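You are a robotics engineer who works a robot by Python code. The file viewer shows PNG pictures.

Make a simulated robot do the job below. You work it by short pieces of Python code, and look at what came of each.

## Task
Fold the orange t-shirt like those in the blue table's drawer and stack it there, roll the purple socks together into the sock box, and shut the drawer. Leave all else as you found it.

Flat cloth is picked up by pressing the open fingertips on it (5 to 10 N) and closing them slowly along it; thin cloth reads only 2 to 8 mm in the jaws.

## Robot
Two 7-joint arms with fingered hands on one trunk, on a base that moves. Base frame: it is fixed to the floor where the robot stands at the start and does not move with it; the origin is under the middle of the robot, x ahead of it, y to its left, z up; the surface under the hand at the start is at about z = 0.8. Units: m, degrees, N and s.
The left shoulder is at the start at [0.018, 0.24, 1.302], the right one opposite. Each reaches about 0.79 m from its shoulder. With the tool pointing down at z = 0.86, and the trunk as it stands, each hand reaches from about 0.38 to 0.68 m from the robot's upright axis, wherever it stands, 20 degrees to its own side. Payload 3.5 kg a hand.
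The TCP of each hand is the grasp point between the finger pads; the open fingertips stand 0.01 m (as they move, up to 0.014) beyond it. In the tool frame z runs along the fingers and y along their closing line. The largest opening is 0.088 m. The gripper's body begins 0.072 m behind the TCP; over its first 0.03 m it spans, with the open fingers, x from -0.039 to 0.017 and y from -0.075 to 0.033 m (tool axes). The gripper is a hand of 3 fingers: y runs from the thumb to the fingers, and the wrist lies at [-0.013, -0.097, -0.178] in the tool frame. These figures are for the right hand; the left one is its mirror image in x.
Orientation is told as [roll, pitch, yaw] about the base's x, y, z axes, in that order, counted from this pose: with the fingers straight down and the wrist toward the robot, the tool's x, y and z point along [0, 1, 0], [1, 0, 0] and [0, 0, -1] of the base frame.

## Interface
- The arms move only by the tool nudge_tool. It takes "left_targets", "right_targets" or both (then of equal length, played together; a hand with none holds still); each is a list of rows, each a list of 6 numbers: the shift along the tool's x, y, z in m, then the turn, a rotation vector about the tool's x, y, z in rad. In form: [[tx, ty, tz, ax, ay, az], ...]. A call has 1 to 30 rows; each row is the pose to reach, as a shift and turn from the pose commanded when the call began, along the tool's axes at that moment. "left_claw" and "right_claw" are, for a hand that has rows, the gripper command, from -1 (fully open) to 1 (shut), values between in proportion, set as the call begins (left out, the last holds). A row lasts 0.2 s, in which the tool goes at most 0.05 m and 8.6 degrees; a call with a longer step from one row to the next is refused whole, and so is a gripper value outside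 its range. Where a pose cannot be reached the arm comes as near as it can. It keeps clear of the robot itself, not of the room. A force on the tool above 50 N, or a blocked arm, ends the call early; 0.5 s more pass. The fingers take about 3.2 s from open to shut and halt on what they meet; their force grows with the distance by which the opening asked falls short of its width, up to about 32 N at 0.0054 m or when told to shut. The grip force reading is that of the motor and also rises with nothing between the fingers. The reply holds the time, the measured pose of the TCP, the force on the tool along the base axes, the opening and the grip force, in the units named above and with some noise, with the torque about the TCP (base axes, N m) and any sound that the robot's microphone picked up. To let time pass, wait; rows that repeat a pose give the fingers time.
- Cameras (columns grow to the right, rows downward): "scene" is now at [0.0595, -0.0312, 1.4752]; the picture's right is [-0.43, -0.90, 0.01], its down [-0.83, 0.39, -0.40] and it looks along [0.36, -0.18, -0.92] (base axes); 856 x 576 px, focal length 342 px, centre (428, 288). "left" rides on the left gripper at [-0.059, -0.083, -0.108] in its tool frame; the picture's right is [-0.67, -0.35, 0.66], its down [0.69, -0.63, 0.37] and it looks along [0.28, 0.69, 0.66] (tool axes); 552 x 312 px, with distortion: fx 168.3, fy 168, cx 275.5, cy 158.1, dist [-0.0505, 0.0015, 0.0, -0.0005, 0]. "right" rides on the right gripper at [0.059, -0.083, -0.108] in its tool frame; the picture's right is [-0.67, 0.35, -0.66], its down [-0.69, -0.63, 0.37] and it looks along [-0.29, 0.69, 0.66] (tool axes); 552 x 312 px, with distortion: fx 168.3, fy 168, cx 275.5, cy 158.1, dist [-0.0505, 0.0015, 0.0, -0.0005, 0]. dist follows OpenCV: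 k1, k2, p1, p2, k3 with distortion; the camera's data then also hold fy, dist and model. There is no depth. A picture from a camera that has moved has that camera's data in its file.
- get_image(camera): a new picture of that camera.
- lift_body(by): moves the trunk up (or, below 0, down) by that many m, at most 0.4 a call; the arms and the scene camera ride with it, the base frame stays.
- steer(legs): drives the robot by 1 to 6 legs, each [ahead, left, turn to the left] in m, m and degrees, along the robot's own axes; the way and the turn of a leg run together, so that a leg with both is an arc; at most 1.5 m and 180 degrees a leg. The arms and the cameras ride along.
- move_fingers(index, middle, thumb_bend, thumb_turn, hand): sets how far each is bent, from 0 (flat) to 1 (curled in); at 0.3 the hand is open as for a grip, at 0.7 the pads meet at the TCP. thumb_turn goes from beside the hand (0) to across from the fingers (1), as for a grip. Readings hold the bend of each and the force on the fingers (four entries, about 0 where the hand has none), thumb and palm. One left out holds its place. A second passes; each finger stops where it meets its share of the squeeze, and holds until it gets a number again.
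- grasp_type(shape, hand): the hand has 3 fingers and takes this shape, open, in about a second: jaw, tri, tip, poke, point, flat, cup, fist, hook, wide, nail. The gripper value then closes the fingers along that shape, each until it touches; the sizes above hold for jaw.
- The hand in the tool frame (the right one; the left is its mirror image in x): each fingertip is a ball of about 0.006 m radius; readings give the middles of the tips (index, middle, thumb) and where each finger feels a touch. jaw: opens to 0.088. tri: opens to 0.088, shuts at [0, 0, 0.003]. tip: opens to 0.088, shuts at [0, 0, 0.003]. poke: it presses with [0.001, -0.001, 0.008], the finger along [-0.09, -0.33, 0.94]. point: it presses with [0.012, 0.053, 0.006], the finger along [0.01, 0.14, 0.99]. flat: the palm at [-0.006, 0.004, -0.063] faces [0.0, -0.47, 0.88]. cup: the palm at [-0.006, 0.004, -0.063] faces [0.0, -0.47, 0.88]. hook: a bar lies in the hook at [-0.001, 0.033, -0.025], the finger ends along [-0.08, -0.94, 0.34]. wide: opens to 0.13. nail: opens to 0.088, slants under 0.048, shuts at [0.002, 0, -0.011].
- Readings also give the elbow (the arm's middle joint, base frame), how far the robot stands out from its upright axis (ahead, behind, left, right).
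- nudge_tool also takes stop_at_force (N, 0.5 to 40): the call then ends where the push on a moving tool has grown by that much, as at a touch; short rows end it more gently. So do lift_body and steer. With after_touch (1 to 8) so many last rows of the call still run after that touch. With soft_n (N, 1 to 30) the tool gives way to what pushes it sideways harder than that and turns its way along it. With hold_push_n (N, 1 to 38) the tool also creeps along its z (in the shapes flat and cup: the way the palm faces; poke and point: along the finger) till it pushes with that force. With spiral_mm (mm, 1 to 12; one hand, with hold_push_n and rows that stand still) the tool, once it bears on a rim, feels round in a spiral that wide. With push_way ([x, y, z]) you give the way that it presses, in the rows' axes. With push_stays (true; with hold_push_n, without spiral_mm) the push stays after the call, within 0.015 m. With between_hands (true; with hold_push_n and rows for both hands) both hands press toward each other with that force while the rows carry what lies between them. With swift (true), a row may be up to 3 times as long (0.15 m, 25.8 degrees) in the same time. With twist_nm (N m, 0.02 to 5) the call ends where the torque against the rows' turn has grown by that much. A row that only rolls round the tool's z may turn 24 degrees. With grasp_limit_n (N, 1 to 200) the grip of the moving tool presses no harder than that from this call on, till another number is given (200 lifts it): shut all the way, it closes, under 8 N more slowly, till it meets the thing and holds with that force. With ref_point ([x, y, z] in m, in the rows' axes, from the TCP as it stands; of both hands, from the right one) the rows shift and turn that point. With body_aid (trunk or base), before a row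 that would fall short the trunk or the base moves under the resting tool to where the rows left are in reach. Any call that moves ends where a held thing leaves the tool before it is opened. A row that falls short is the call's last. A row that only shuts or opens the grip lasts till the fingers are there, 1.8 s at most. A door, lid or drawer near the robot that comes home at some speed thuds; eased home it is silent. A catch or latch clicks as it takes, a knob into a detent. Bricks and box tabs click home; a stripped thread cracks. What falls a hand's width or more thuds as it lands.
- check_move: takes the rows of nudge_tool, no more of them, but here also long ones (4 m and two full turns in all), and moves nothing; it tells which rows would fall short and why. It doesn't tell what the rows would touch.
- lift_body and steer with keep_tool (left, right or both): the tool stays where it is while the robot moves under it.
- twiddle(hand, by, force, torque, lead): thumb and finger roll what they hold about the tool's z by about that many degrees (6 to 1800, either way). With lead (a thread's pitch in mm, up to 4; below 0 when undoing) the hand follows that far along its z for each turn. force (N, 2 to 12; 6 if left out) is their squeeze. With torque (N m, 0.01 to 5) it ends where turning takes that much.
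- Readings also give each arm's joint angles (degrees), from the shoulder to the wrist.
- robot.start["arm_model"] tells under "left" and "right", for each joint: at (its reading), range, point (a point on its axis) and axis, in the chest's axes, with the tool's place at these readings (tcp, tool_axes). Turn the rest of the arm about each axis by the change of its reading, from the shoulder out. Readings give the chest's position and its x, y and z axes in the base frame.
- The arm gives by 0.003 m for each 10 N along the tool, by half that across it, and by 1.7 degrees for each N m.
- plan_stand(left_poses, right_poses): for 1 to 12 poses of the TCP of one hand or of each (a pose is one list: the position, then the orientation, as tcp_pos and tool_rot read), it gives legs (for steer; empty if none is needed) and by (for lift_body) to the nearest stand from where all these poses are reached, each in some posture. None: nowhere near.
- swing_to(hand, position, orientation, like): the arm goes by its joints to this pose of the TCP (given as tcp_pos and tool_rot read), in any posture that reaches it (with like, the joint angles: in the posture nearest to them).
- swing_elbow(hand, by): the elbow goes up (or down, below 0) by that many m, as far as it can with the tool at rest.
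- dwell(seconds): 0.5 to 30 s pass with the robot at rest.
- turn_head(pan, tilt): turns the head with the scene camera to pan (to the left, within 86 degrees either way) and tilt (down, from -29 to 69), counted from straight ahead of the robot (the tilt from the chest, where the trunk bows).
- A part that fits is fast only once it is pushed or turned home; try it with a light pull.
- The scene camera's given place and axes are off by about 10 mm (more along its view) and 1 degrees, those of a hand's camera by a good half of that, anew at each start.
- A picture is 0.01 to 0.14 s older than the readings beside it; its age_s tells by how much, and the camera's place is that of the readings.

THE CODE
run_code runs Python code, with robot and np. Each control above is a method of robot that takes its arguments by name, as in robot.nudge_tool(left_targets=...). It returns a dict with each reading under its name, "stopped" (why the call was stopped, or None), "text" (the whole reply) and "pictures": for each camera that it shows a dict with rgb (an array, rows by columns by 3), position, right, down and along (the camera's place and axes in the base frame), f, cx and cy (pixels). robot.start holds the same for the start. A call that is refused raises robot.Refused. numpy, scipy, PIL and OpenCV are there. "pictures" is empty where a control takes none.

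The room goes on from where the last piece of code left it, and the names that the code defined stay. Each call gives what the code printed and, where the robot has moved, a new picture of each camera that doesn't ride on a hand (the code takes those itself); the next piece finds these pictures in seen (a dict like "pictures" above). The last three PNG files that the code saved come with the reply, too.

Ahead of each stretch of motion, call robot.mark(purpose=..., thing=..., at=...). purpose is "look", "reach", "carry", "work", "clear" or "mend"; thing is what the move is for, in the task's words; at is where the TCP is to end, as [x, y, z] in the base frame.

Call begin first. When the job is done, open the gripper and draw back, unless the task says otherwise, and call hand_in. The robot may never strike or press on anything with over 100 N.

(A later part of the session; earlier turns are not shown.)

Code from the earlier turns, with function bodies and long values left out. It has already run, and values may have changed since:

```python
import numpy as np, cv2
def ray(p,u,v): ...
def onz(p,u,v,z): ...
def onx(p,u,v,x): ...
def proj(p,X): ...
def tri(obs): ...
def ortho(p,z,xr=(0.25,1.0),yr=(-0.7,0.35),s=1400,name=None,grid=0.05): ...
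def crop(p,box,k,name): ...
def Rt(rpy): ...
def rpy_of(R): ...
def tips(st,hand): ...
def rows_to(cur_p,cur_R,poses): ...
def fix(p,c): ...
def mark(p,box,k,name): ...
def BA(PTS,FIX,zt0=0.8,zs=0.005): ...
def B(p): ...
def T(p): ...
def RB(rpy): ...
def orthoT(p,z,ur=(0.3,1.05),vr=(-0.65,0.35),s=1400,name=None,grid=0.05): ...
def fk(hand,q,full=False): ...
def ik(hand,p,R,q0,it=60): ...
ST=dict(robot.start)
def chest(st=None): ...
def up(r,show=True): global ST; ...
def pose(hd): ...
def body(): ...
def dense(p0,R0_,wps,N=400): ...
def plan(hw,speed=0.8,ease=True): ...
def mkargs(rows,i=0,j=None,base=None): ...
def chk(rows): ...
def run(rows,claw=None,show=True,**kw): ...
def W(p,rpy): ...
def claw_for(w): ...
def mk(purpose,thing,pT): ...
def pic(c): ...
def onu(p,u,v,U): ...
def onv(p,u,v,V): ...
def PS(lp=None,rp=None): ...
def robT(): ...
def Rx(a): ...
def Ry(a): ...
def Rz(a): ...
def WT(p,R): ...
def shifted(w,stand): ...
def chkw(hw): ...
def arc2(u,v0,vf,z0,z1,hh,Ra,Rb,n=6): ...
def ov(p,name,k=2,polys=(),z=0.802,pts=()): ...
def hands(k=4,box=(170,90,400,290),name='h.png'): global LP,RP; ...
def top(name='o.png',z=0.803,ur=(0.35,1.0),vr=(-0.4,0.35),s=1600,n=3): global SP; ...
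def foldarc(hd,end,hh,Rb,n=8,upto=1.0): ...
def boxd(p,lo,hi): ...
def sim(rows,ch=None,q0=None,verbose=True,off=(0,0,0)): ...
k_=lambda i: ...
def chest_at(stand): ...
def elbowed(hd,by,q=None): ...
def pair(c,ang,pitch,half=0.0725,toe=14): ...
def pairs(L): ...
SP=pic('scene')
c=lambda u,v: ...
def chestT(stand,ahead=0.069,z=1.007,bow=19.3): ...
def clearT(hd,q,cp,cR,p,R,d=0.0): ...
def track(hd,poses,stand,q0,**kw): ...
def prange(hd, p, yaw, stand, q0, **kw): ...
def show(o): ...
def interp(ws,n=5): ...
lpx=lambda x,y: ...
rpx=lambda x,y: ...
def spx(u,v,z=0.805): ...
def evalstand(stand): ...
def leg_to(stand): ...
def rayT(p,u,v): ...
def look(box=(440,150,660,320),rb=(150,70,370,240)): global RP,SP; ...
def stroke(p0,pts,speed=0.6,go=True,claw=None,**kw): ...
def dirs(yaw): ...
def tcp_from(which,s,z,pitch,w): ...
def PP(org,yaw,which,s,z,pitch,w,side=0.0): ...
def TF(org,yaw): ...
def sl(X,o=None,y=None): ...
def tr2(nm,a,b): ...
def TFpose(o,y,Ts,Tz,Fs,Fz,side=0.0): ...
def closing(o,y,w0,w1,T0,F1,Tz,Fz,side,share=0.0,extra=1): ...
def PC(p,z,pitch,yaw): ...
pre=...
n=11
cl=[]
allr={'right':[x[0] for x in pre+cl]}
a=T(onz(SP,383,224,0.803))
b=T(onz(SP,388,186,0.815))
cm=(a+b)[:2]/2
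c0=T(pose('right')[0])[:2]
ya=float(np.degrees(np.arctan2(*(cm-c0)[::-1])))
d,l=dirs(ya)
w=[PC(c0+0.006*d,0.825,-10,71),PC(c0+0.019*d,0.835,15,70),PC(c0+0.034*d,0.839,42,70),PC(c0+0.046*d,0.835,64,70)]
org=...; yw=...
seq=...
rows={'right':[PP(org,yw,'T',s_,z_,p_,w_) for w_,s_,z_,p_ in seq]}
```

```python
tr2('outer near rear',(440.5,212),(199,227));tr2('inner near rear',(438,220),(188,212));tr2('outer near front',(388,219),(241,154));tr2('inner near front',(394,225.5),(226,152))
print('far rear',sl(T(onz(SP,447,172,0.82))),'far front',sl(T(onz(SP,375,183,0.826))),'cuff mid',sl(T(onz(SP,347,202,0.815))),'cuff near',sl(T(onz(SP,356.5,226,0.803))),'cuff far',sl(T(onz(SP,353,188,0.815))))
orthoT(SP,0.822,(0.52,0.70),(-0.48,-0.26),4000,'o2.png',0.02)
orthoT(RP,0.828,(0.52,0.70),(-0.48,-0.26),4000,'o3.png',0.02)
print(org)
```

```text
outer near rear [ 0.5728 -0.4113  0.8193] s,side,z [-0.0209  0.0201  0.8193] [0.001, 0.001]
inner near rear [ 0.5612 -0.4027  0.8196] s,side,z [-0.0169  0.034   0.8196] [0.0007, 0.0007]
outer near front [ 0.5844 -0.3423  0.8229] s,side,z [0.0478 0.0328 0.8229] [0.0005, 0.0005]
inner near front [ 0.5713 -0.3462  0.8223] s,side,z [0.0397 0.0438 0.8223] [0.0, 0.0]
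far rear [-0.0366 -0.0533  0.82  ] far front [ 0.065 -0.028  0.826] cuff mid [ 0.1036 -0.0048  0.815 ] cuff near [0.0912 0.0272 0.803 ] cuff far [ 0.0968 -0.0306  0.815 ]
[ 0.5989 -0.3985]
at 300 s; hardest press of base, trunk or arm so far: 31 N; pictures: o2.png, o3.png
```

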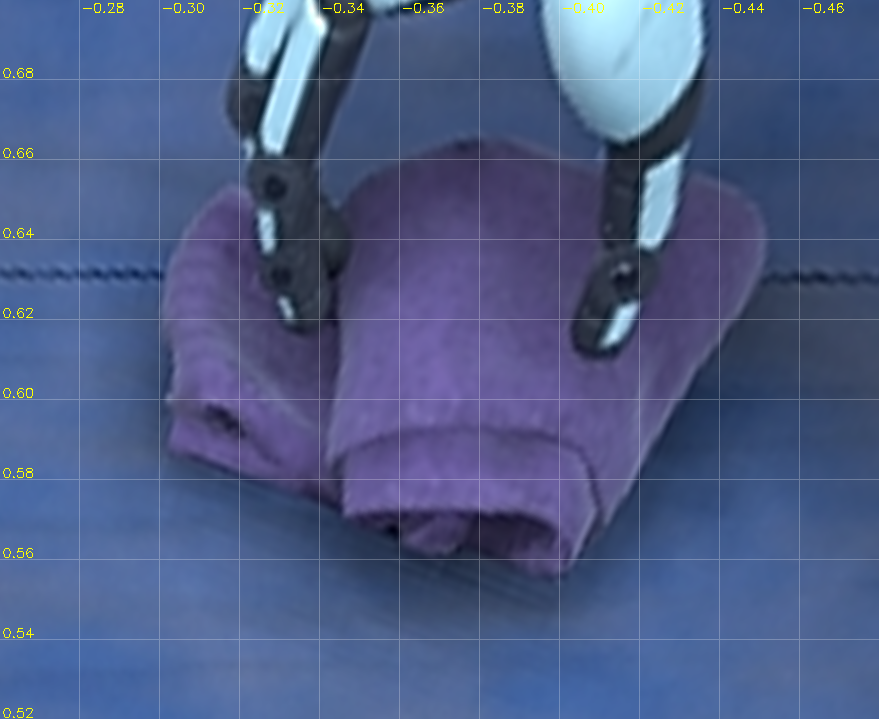

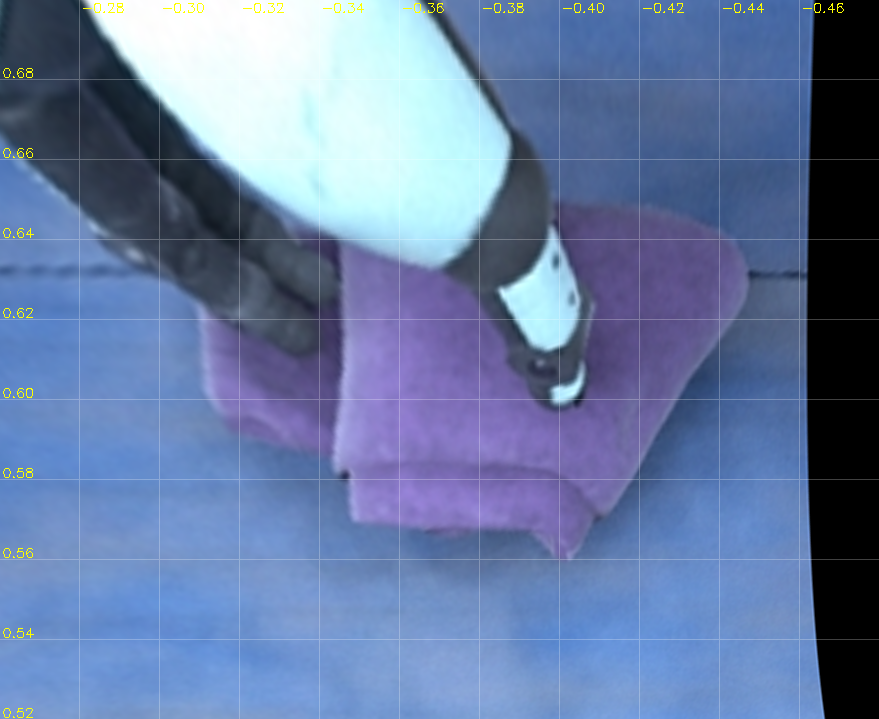

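```python
pre=[TFpose(org,yw,*a,side=-0.002) for a in [(-0.008,0.850,0.0655,0.8295),(-0.015,0.851,0.0645,0.8285),(-0.023,0.847,0.064,0.827),(-0.031,0.839,0.0635,0.8255),(-0.036,0.828,0.0635,0.824),(-0.036,0.817,0.0635,0.823),(-0.0355,0.8105,0.0635,0.8225),(-0.0355,0.8088,0.0635,0.8225)]]
print([(round(float(x[1]),4),round(float(x[2]),1)) for x in pre])
n=12;cl=[]
for i in range(n):
    k=(i+1)/n;L=0.1-0.064*k;dz=0.0135;Ts=-0.0355+0.0145*min(1,k*1.5)
    cl.append(TFpose(org,yw,Ts,0.8088,Ts+np.sqrt(L*L-dz*dz),0.8088+dz,side=-0.002))
print([(round(float(x[1]),4),round(float(x[2]),1)) for x in cl])
allr={'right':[x[0] for x in pre+cl]}
if chk(allr) and sim(allr)['ok']:
    mk('mend','purple socks',T(allr['right'][-1][0]))
    r=run({'right':[x[0] for x in pre]},claw={'right':-1},show=False);TF(org,yw)
    look();mark(SP,(340,130,500,250),8,'c0.png')
    if not r['stopped']:
        r=run({'right':[x[0] for x in cl]},claw={'right':claw_for(cl[-1][1])})
        TF(org,yw);look((400,140,560,260),(130,80,370,290));mark(SP,(340,130,500,250),8,'c.png')
```

```text
[(0.0643, 14.8), (0.0706, 15.1), (0.0773, 12.3), (0.0835, 7.5), (0.0876, 1.7), (0.0877, -4.0), (0.0877, -7.5), (0.0879, -8.5)]
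[(0.0827, -8.8), (0.0773, -9.3), (0.072, -9.9), (0.0667, -10.6), (0.0613, -11.4), (0.056, -12.3), (0.0507, -13.4), (0.0453, -14.6), (0.04, -16.1), (0.0347, -18.0), (0.0293, -20.4), (0.024, -23.6)]
check 20 rows: every row is in reach
right worst [ 0.     0.054 17.   ] clear (np.float64(0.027), 18, 'elbow') q [ 64.  38. -24.  88. 122. -85. -24.] elbow [ 0.29 -0.63  0.85]
thumb (s,z,side) [-0.0356  0.8095 -0.0018] fingers [ 0.0632  0.8235 -0.0038] touch [0.0, 0.0, 0.1, 0.0, 0.0, 0.0]
t 306.5 stopped: None
  left T [ 0.5624 -0.0643  0.9183] [  0.2  -0.2 -95.2] F [1.2, -1.0, -1.3] w 0.0342 gf 0.0 q [74.1, 106.2, -43.5, 121.3, 153.4, -72.6, -23.9] elb [0.4  0.26 1.09]
  right T [ 0.599  -0.4039  0.8185] [  0.  -23.6  70.1] F [1.2, 1.9, 2.6] w 0.013 gf 0.8 q [64.7, 37.7, -23.2, 87.5, 122.0, -85.2, -23.5] elb [ 0.29 -0.63  0.85]
  * right joints allow a turn about the tool's z of: [140.0, -70.0]
  * hardest press of base, trunk or arm so far: 31 N
  * stops so far: 1
thumb (s,z,side) [-0.0159  0.8105 -0.0023] fingers [ 0.0084  0.8213 -0.004 ] touch [0.1, 0.1, 0.0, 0.0, 0.1, 0.0]
at 307 s; hardest press of base, trunk or arm so far: 31 N; pictures: scene, c0.png, r.png, c.png
```

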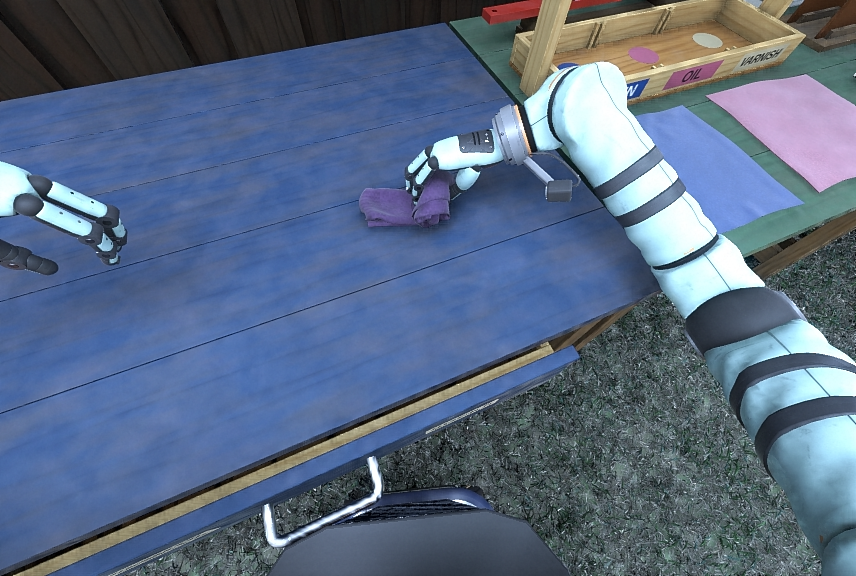

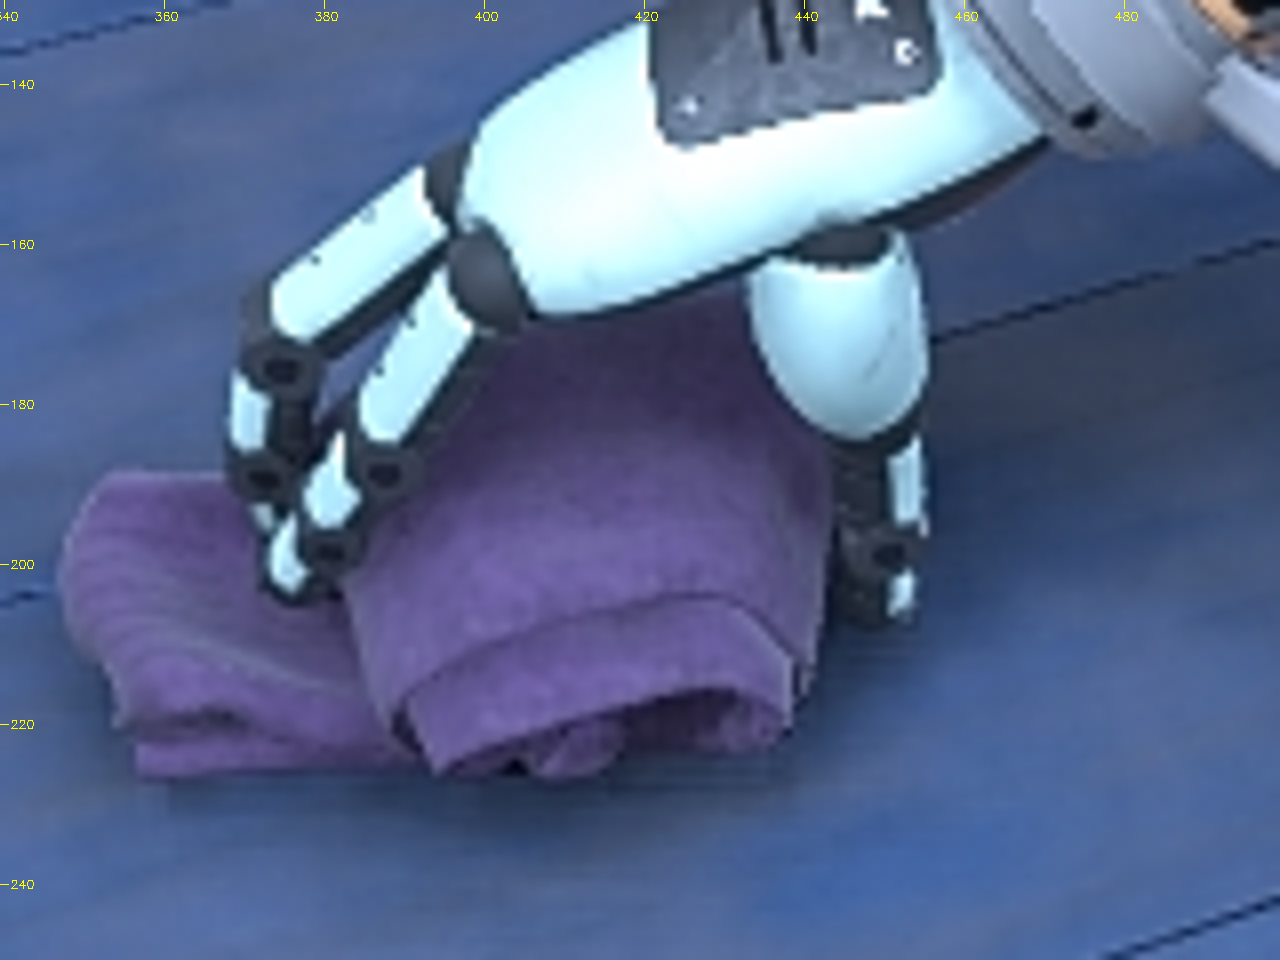

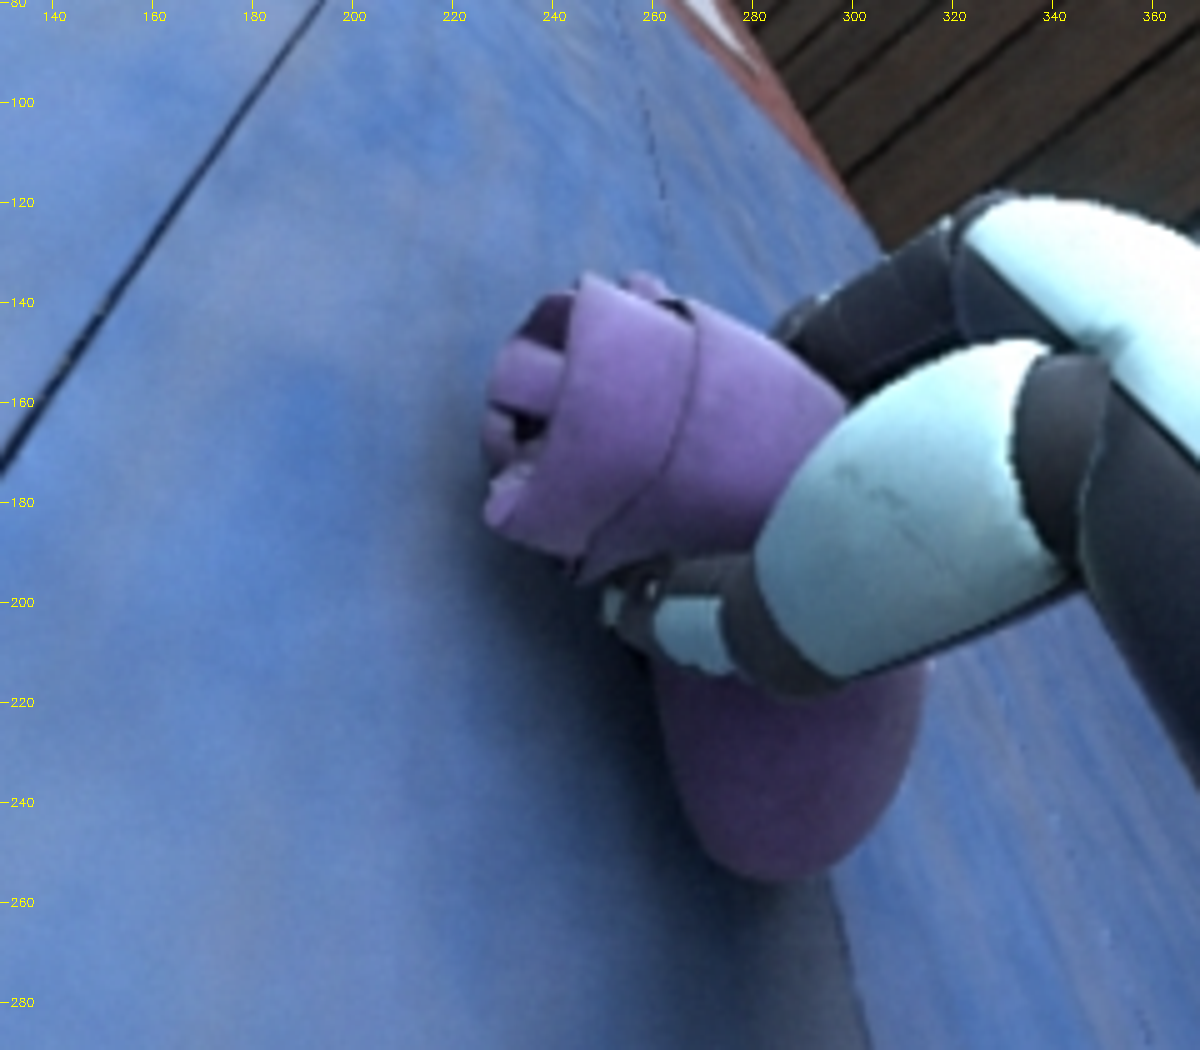

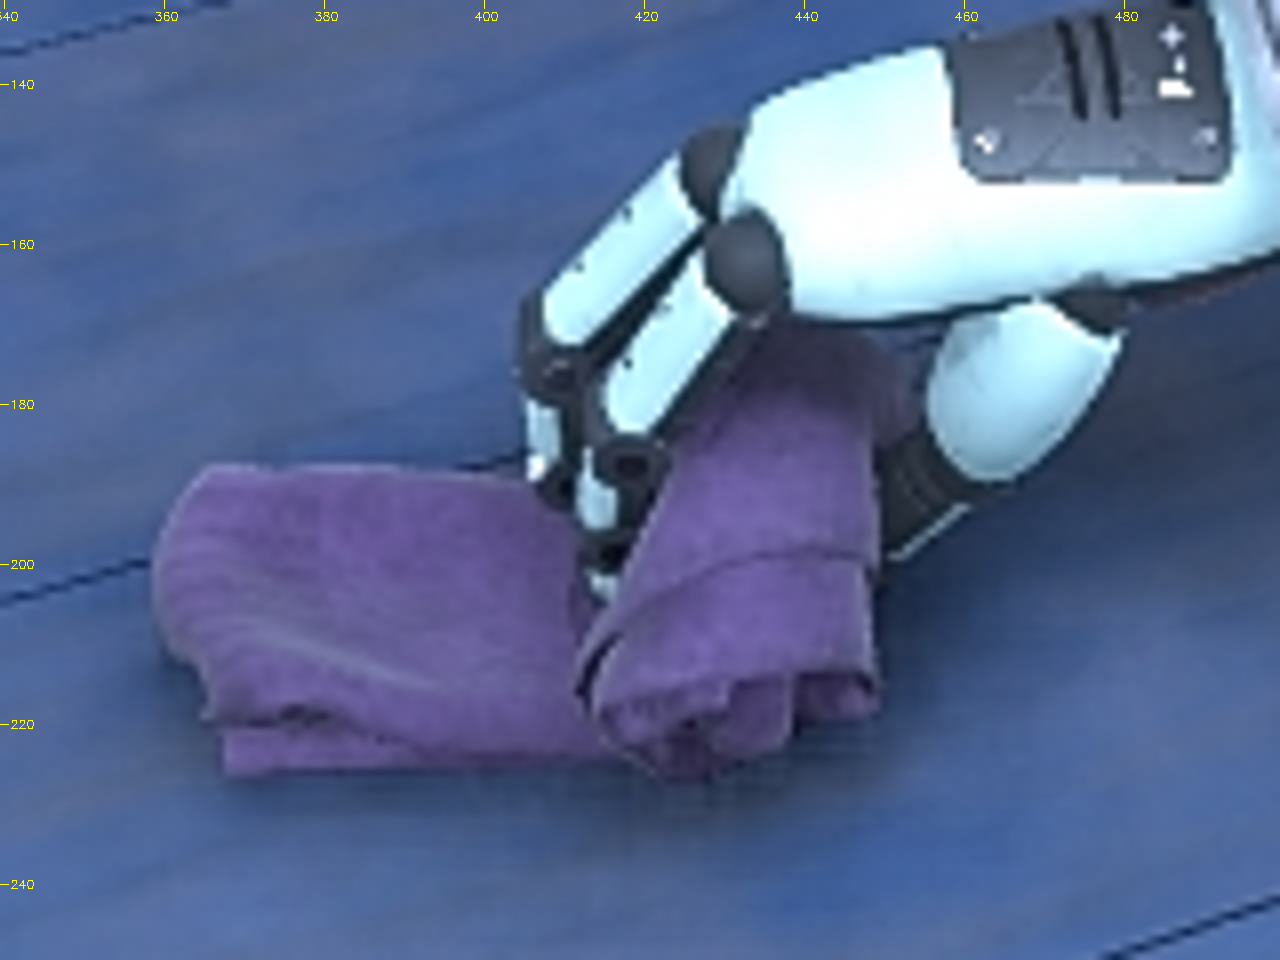

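```python
print(org,yw)
TF(org,yw)
print(pose('right'))
```

```text
[ 0.5989 -0.3985] 70
thumb (s,z,side) [-0.0159  0.8105 -0.0023] fingers [ 0.0084  0.8213 -0.004 ] touch [0.1, 0.1, 0.0, 0.0, 0.1, 0.0]
(array([ 0.5543, -0.4598,  0.8185]), array([[-0.9003,  0.3988,  0.1742],
       [ 0.4352,  0.825 ,  0.3604],
       [ 0.    ,  0.4003, -0.9164]]))
at 307 s; hardest press of base, trunk or arm so far: 31 N; pictures: none, as the robot has not moved
```

```python
look(box=(280,130,480,330),rb=(120,40,420,280))
print({k:v for k,v in ST.items() if k not in ('text','pictures')})
```

```text
{'stopped': None, 'time_s': 306.5, 'left_tcp_pos': [0.5528, -0.1183, 0.9183], 'left_tool_rot': [0.2, -0.2, -101.1], 'left_force': [1.2, -1.0, -1.3], 'left_moment': [-0.02, 0.26, -0.09], 'left_grip_width': 0.0342, 'left_grip_force': 0.0, 'left_shape': 'jaw', 'left_bend': [0.54, 0.55, 0.54, 1.0], 'left_finger forces': [0.0, 0.0, 0.1, 0.0, 0.0, 0.1], 'left_fingertips': [[-0.0056, 0.0229, 0.003], [0.0088, 0.0234, 0.003], [0.0005, -0.0248, 0.0037]], 'left_joint angles': [74.1, 106.2, -43.5, 121.3, 153.4, -72.6, -23.9], 'left_elbow': [0.426, 0.22, 1.087], 'right_tcp_pos': [0.5543, -0.4598, 0.8185], 'right_tool_rot': [0.0, -23.6, 64.2], 'right_force': [1.2, 1.9, 2.6], 'right_moment': [-0.36, 0.26, 0.17], 'right_grip_width': 0.013, 'right_grip_force': 0.8, 'right_shape': 'jaw', 'right_bend': [0.64, 0.63, 0.64, 1.0], 'right_finger forces': [0.1, 0.1, 0.0, 0.0, 0.1, 0.0], 'right_fingertips': [[0.0053, 0.0132, 0.0027], [-0.0095, 0.0136, 0.0029], [-0.0004, -0.0132, 0.003]], 'right_joint angles': [64.7, 37.7, -23.2, 87.5, 122.0, -85.2, -23.5], 'right_elbow': [0.225, -0.65, 0.848], 'trunk travel left (down, up)': [-0.097, 0.357], 'robot x, y, heading': [0.0399, -0.1767, -24.0], 'stands out': [0.65,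 0.26, 0.59, 0.43], 'chest position': [0.108, -0.2067, 1.0059], 'chest axes': [[0.8616, -0.3839, -0.332], [0.4067, 0.9136, -0.0008], [0.3036, -0.1344, 0.9433]], 'head pan, tilt': [-5.0, 42.1], 'arm_model': {'left': {'at': [7.85, -4.88, -47.11, 106.83, 8.77, -108.26, 79.01], 'range': [[-66.0, 170.0], [-23.0, 147.0], [-147.0, 147.0], [2.0, 144.0], [-164.0, 164.0], [-164.0, 164.0], [-172.0, 172.0]], 'point': [[0.0389, 0.1753, 0.0009], [0.0416, 0.2426, 0.0009], [0.0531, 0.2345, -0.0883], [0.0984, 0.1938, -0.2922], [0.1596, 0.1212, -0.2789], [0.2708, -0.0145, -0.1953], [0.3047, -0.0146, -0.2386]], 'axis': [[0.0002, -0.9559, -0.2939], [0.9905, -0.0402, 0.1314], [-0.1274, 0.0894, 0.9878], [-0.7607, -0.6479, -0.0395], [-0.5723, 0.6982, -0.4301], [-0.9777, -0.165, -0.1298], [-0.6164, 0.0016, 0.7874]], 'slides': [False, False, False, False, False, False, False], 'tcp': [0.3709, -0.0276, -0.3713], 'tool_axes': [[0.0003, 1.0, -0.0018], [0.9998, -0.0003, 0.0184], [0.0184, -0.0018, -0.9998]]}, 'right': {'at': [5.35, 69.58, -37.19, 102.96, 41.07, -41.54, 59.32], 'range': [[-66.0, 170.0], [-23.0, 147.0], [-147.0, 147.0], [2.0, 144.0], [-164.0, 164.0], [-164.0, 164.0], [-172.0, 172.0]], 'point': [[0.0389, -0.1707, 0.0015], [0.0407, -0.2381, 0.0017], [0.0459, -0.3228, -0.0295], [0.0822, -0.5135, -0.1164], [0.1628, -0.4985, -0.1662], [0.3191, -0.4136, -0.2446], [0.3529, -0.4137, -0.2879]], 'axis': [[-0.0003, -0.9548, 0.2972], [-0.9956, -0.0277, -0.0898], [0.0571, -0.937, -0.3447], [0.5423, -0.2607, 0.7987], [0.8041, 0.4367, -0.4034], [0.8948, -0.4416, 0.0657], [0.6153, -0.003, -0.7883]], 'slides': [False, False, False, False, False, False, False], 'tcp': [0.4189, -0.4016, -0.4208], 'tool_axes': [[-0.0001, 1.0, -0.0038], [0.9999, 0.0001, 0.017], [0.017, -0.0038, -0.9998]]}}, 'left hand out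 of reach, approached as far as the arm can': 'row 1', "left joints allow a turn about the tool's z of": [20.0, -120.0], "right joints allow a turn about the tool's z of": [140.0, -70.0], 'the left hand was carried 0.018 m aside': '', 'left_mean force': [0.95, -2.54, -0.43], 'right_mean force': [-0.98, -0.5, 7.21], 'right_touch': [None, None, [0.0033, -0.0131, 0.0108]], 'heard': 'thud', 'stopped in row 6 (right hand)': 'the held thing left the tool; the commanded pose is now the measured one', 'the right forearm leant on something, up to 33 N': '', 'hardest press of base, trunk or arm so far': '31 N', 'stops so far': 1, 'stopped in row 11 (right hand)': 'the arm was blocked (forearm on something outside); the commanded pose is now the measured one', 'the right forearm leant on something, up to 9 N': '', 'right hand out of reach, approached as far as the arm can': 'row 15 (row 15: joint 5 at its end (1 is at the shoulder); short by 0.002 m and 3.0 degrees)', 'stopped in row 16 (right hand)': "the force on the tool changed by as much as was asked; the commanded pose now lies on the row's line, as far along as the tool got", 'left_touch': [None, [0.0145, 0.0449, -0.0275], None]}
at 307 s; hardest press of base, trunk or arm so far: 31 N; pictures: c.png, r.png
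```

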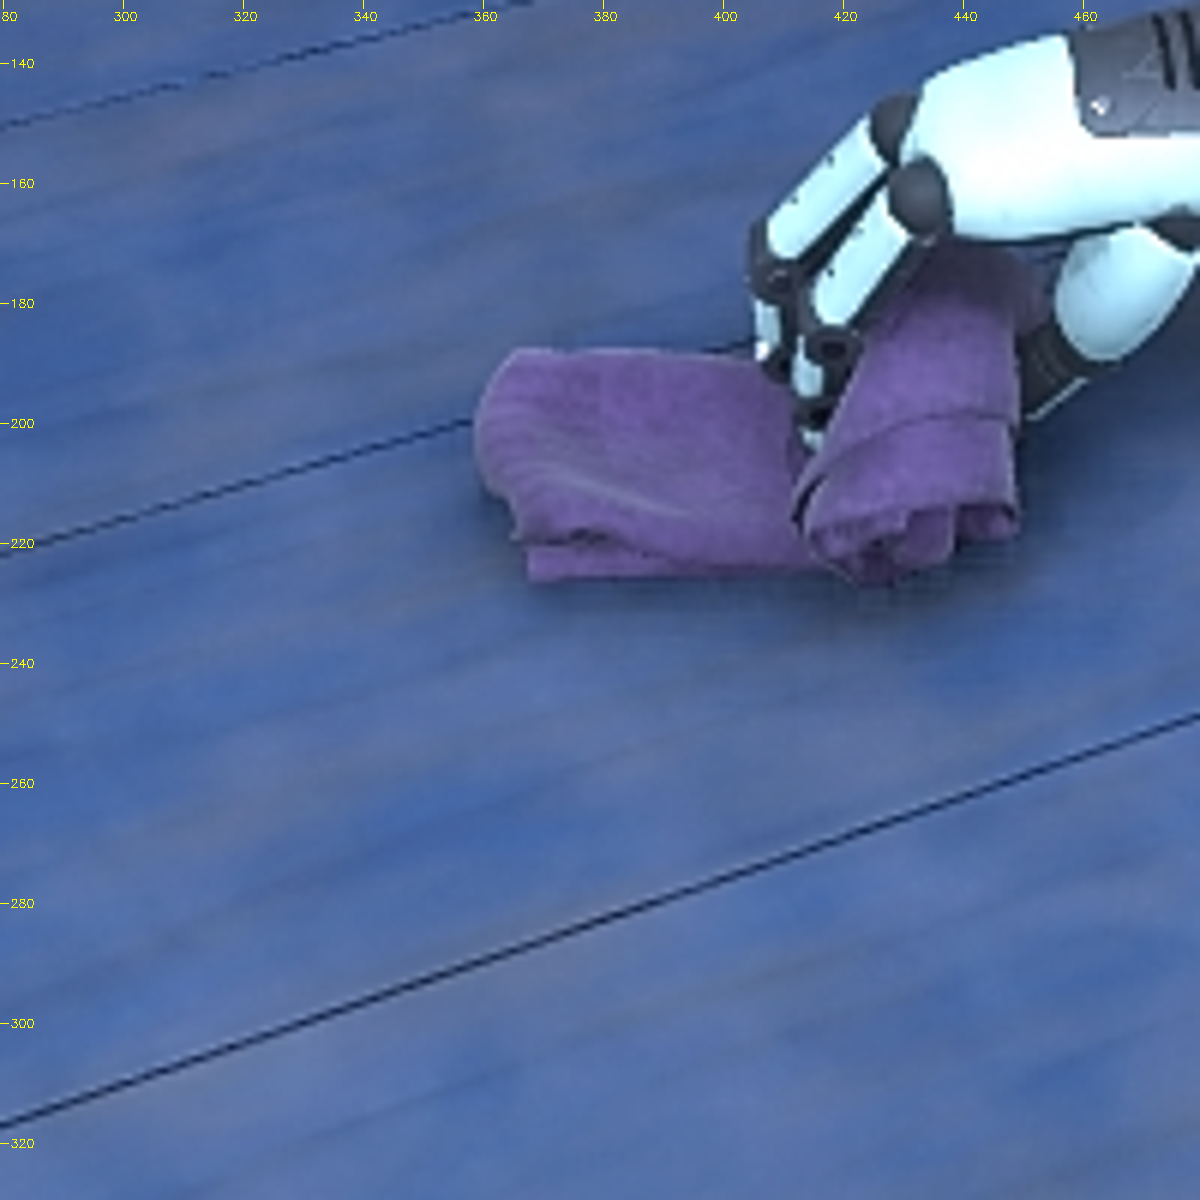

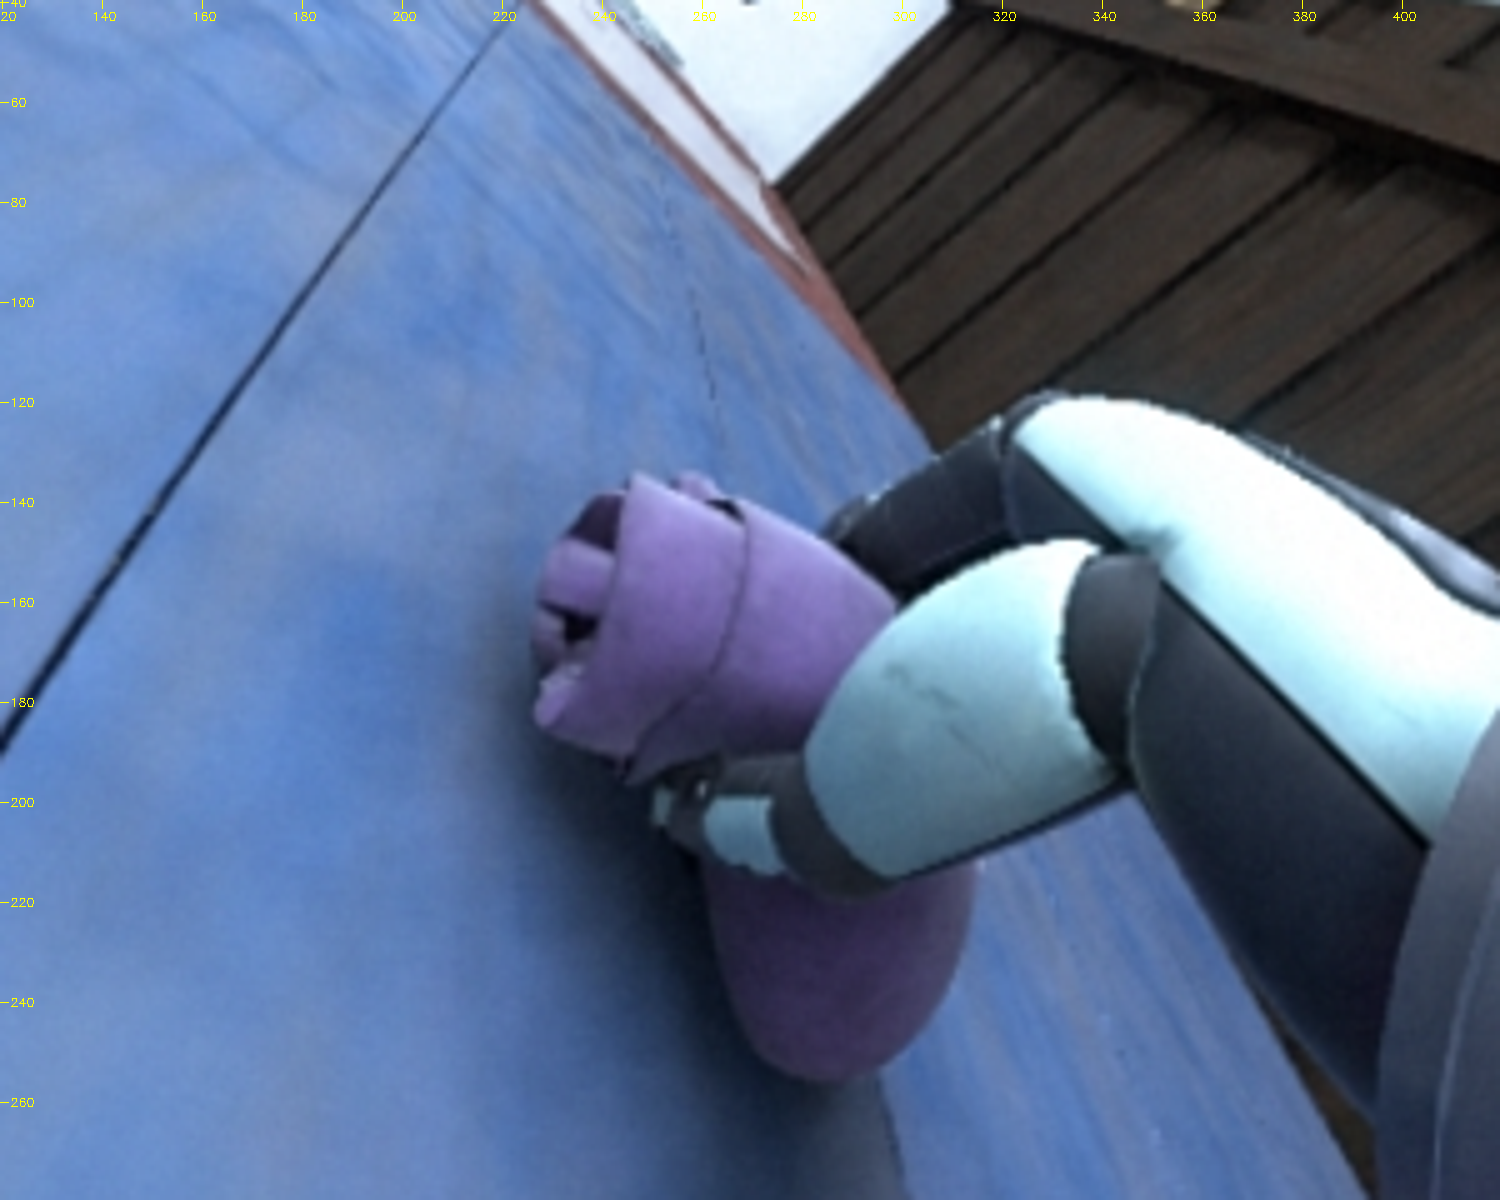

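```python
d_,l_=dirs(yw)
def Cw(s,z,p,side=-0.003): return PC(np.array(org)+s*d_+side*l_,z,p,yw)
wps=[Cw(0.006,0.828,-4),Cw(0.027,0.840,21),Cw(0.043,0.841,42),Cw(0.045,0.832,48)]
rows=plan({'right':wps},0.75)
print(len(rows['right']),chk(rows),sim(rows)['ok'])
```

```text
check 13 rows: every row is in reach
right worst [ 0.     0.012 11.   ] clear (np.float64(0.027), 0, 'elbow') q [ 110.   15.  -70.   52.  128. -128.   17.] elbow [ 0.42 -0.46  1.01]
13 True True
at 307 s; hardest press of base, trunk or arm so far: 31 N; pictures: scene
```

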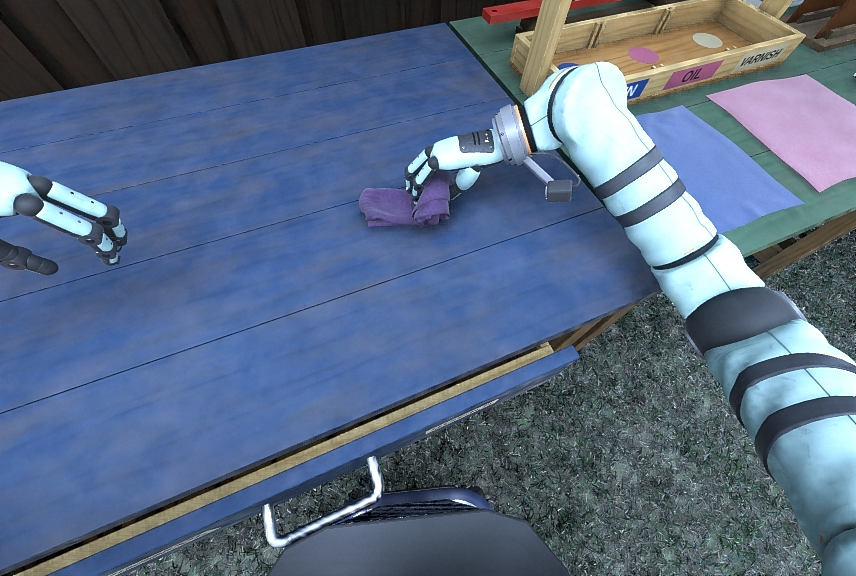

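```python
mk('work','purple socks',T(wps[-1][0]))
r=run(rows)
TF(org,yw)
look(box=(280,110,480,310),rb=(120,40,420,280))
```

```text
t 310.3 stopped: None
  left T [ 0.5625 -0.0639  0.9181] [  0.2  -0.2 -95.2] F [1.4, -1.2, -1.3] w 0.0342 gf 0.1 q [74.2, 106.2, -43.4, 121.4, 153.3, -72.6, -23.7] elb [0.4  0.26 1.09]
  right T [ 0.6183 -0.355   0.834 ] [ 0.1 47.9 69.8] F [0.5, -0.8, 0.3] w 0.0124 gf 0.3 q [110.6, 15.2, -69.9, 51.5, 128.2, -128.4, 16.7] elb [ 0.41 -0.46  1.01]
  * right joints allow a turn about the tool's z of: [100.0, -20.0]
  * hardest press of base, trunk or arm so far: 31 N
  * stops so far: 1
thumb (s,z,side) [ 0.0364  0.8418 -0.0037] fingers [ 0.053   0.8229 -0.0054] touch [0.1, 0.0, 0.0, 0.0, 0.0, 0.0]
at 310 s; hardest press of base, trunk or arm so far: 31 N; pictures: scene, c.png, r.png
```

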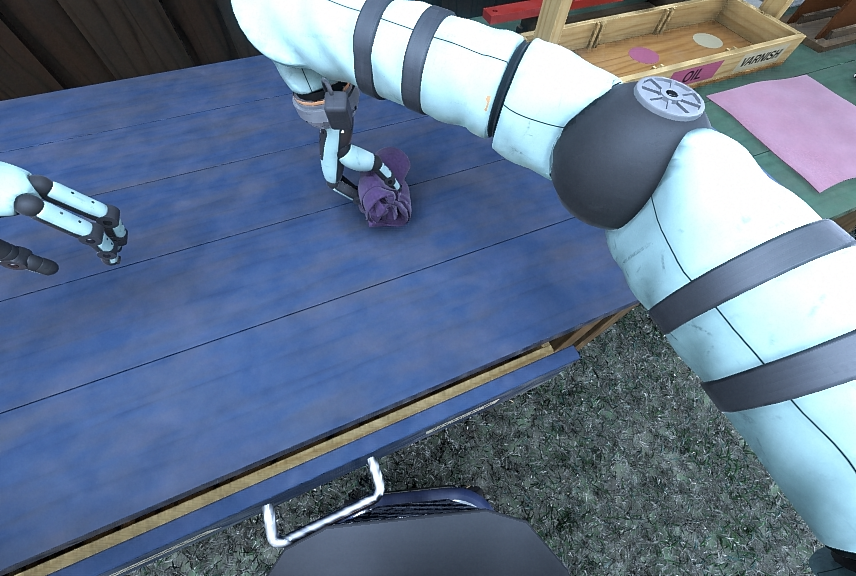

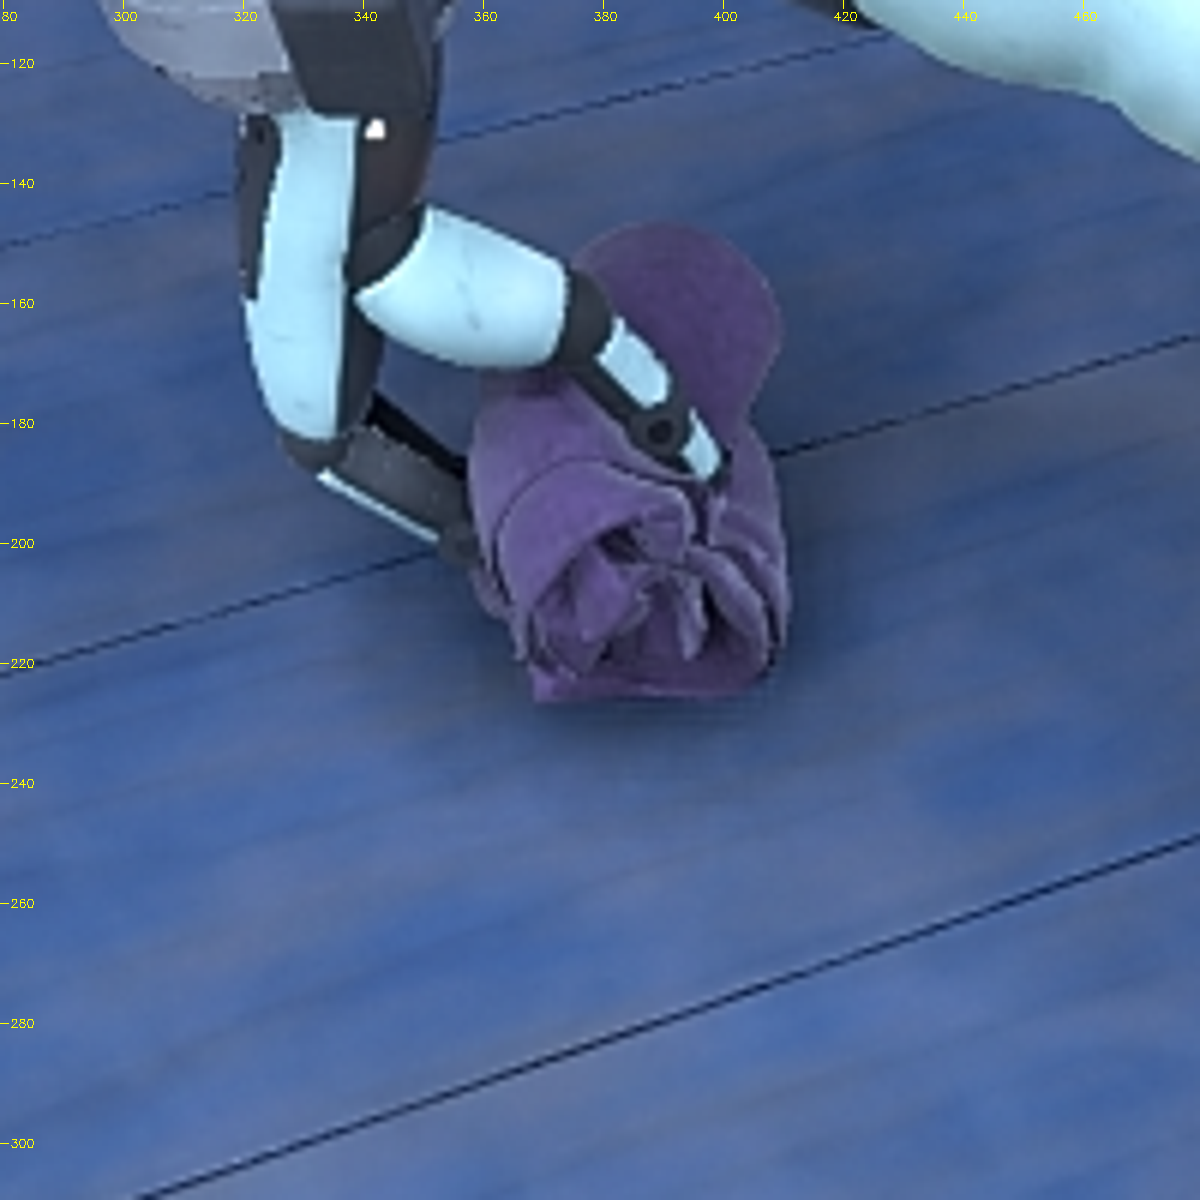

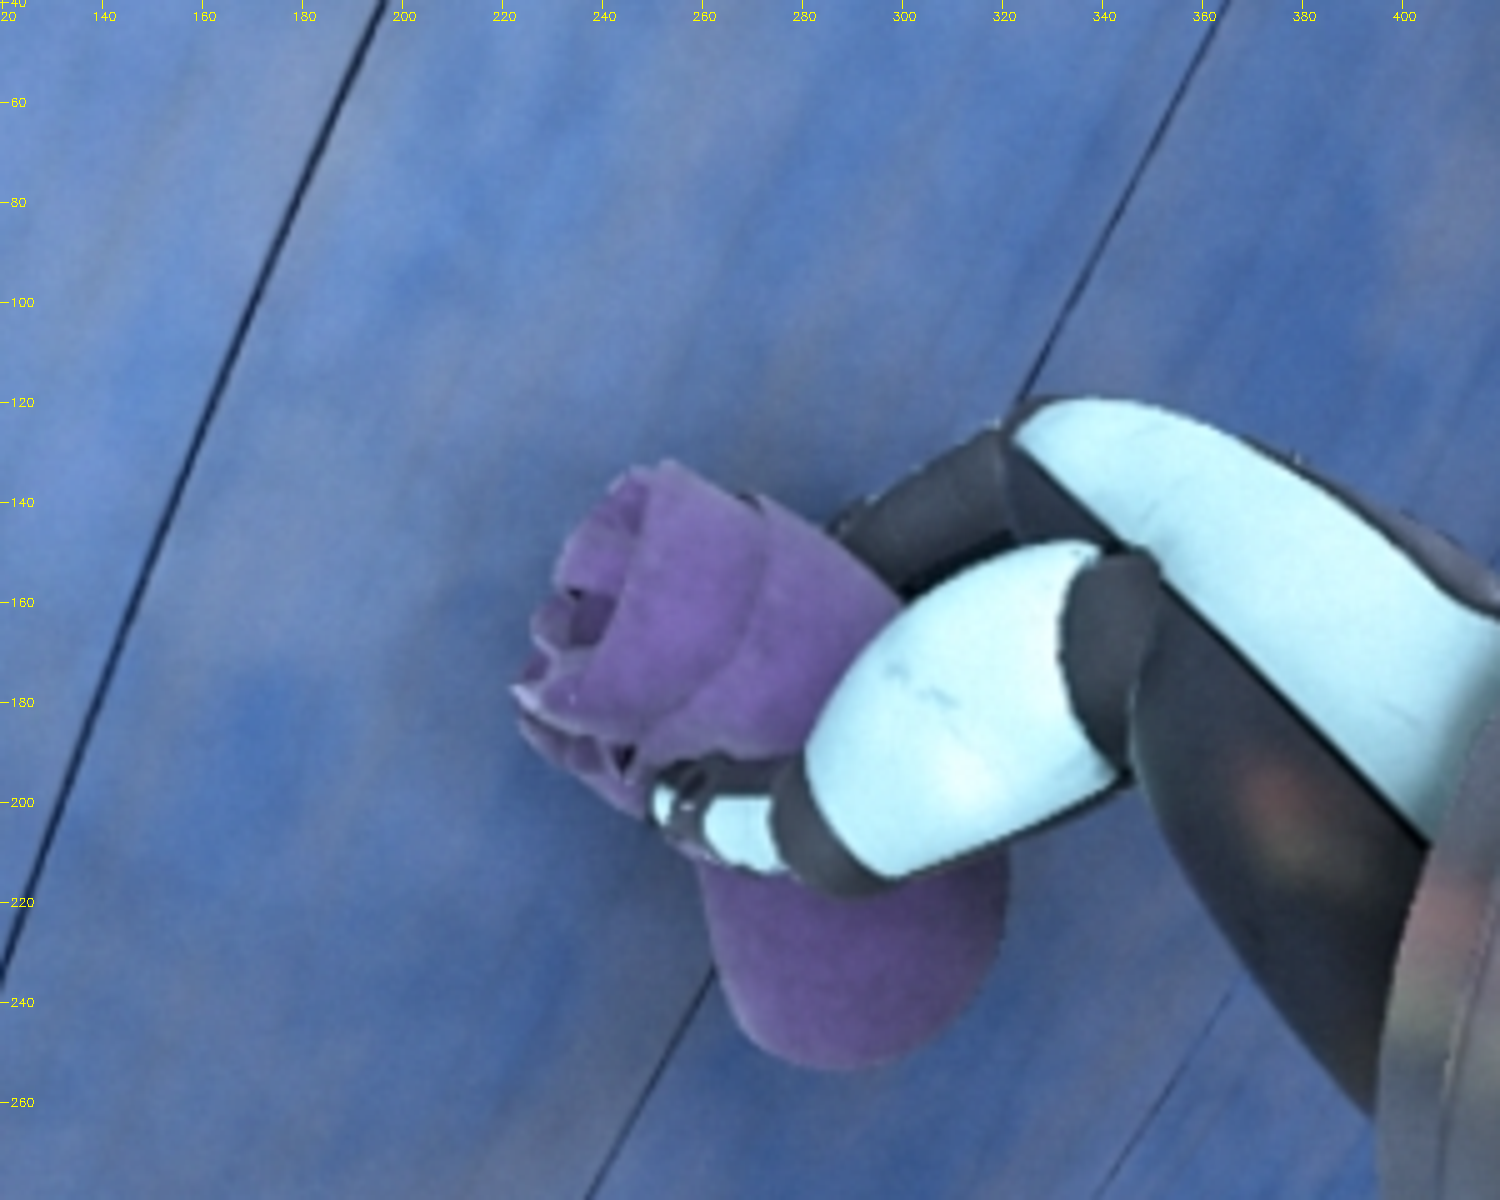

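```python
side=-0.004
seq=[]
T0=np.array([0.0364,0.8418]);F0=np.array([0.053,0.8229])
# interpolate angle and length about the finger tip
F1=np.array([0.057,0.8212]);L0=np.hypot(*(F0-T0));L1=0.029;a0=np.degrees(np.arctan2(T0[1]-F0[1],F0[0]-T0[0]));a1=11
for t in [0.12,0.31,0.5,0.69,0.88,1.0]:
    F=F0+(F1-F0)*t;L=L0+(L1-L0)*t;a=np.radians(a0+(a1-a0)*t)
    Tt=F+L*np.array([-np.cos(a),np.sin(a)])
    p,w,pi=TFpose(org,yw,*Tt,*F,side);seq.append(p);print(Tt.round(4),F.round(4),round(w,4),round(pi,1))
rows={'right':seq}
ok=chk(rows) and sim(rows)['ok']
if ok:
    mk('work','purple socks',T(seq[-1][0]))
    r=run(rows,claw={'right':claw_for(0.018)})
    TF(org,yw)
    look(box=(280,110,480,310),rb=(120,40,420,280))
```

```text
[0.0351 0.8405] [0.0535 0.8227] 0.0136 41.9
[0.0332 0.8382] [0.0542 0.8224] 0.0143 34.8
[0.0315 0.8355] [0.055 0.822] 0.0151 27.7
[0.0301 0.8325] [0.0558 0.8217] 0.0158 20.6
[0.029 0.829] [0.0565 0.8214] 0.0165 13.5
[0.0285 0.8267] [0.057  0.8212] 0.017 9.0
check 6 rows: every row is in reach
right worst [0.    0.004 4.   ] clear (np.float64(0.078), 5, 'elbow') q [ 90.  34. -47.  79. 116. -99.   1.] elbow [ 0.38 -0.58  0.94]
t 312.0 stopped: None
  left T [ 0.5625 -0.0638  0.9182] [  0.2  -0.2 -95.2] F [2.2, -1.6, -1.8] w 0.0342 gf 0.0 q [74.1, 106.3, -43.5, 121.3, 153.4, -72.5, -23.9] elb [0.4  0.26 1.09]
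  right T [ 0.6168 -0.3595  0.8275] [-0.1  9.  70.2] F [1.5, 2.2, -0.7] w 0.0181 gf 0.0 q [90.2, 33.4, -47.4, 79.1, 116.2, -99.4, 1.3] elb [ 0.37 -0.58  0.95]
  * right joints allow a turn about the tool's z of: [150.0, -60.0]
  * hardest press of base, trunk or arm so far: 31 N
  * stops so far: 1
thumb (s,z,side) [ 0.0261  0.8269 -0.0036] fingers [ 0.0573  0.822  -0.0053] touch [0.0, 0.1, 0.0, 0.1, 0.0, 0.0]
at 312 s; hardest press of base, trunk or arm so far: 31 N; pictures: scene, c.png, r.png
```

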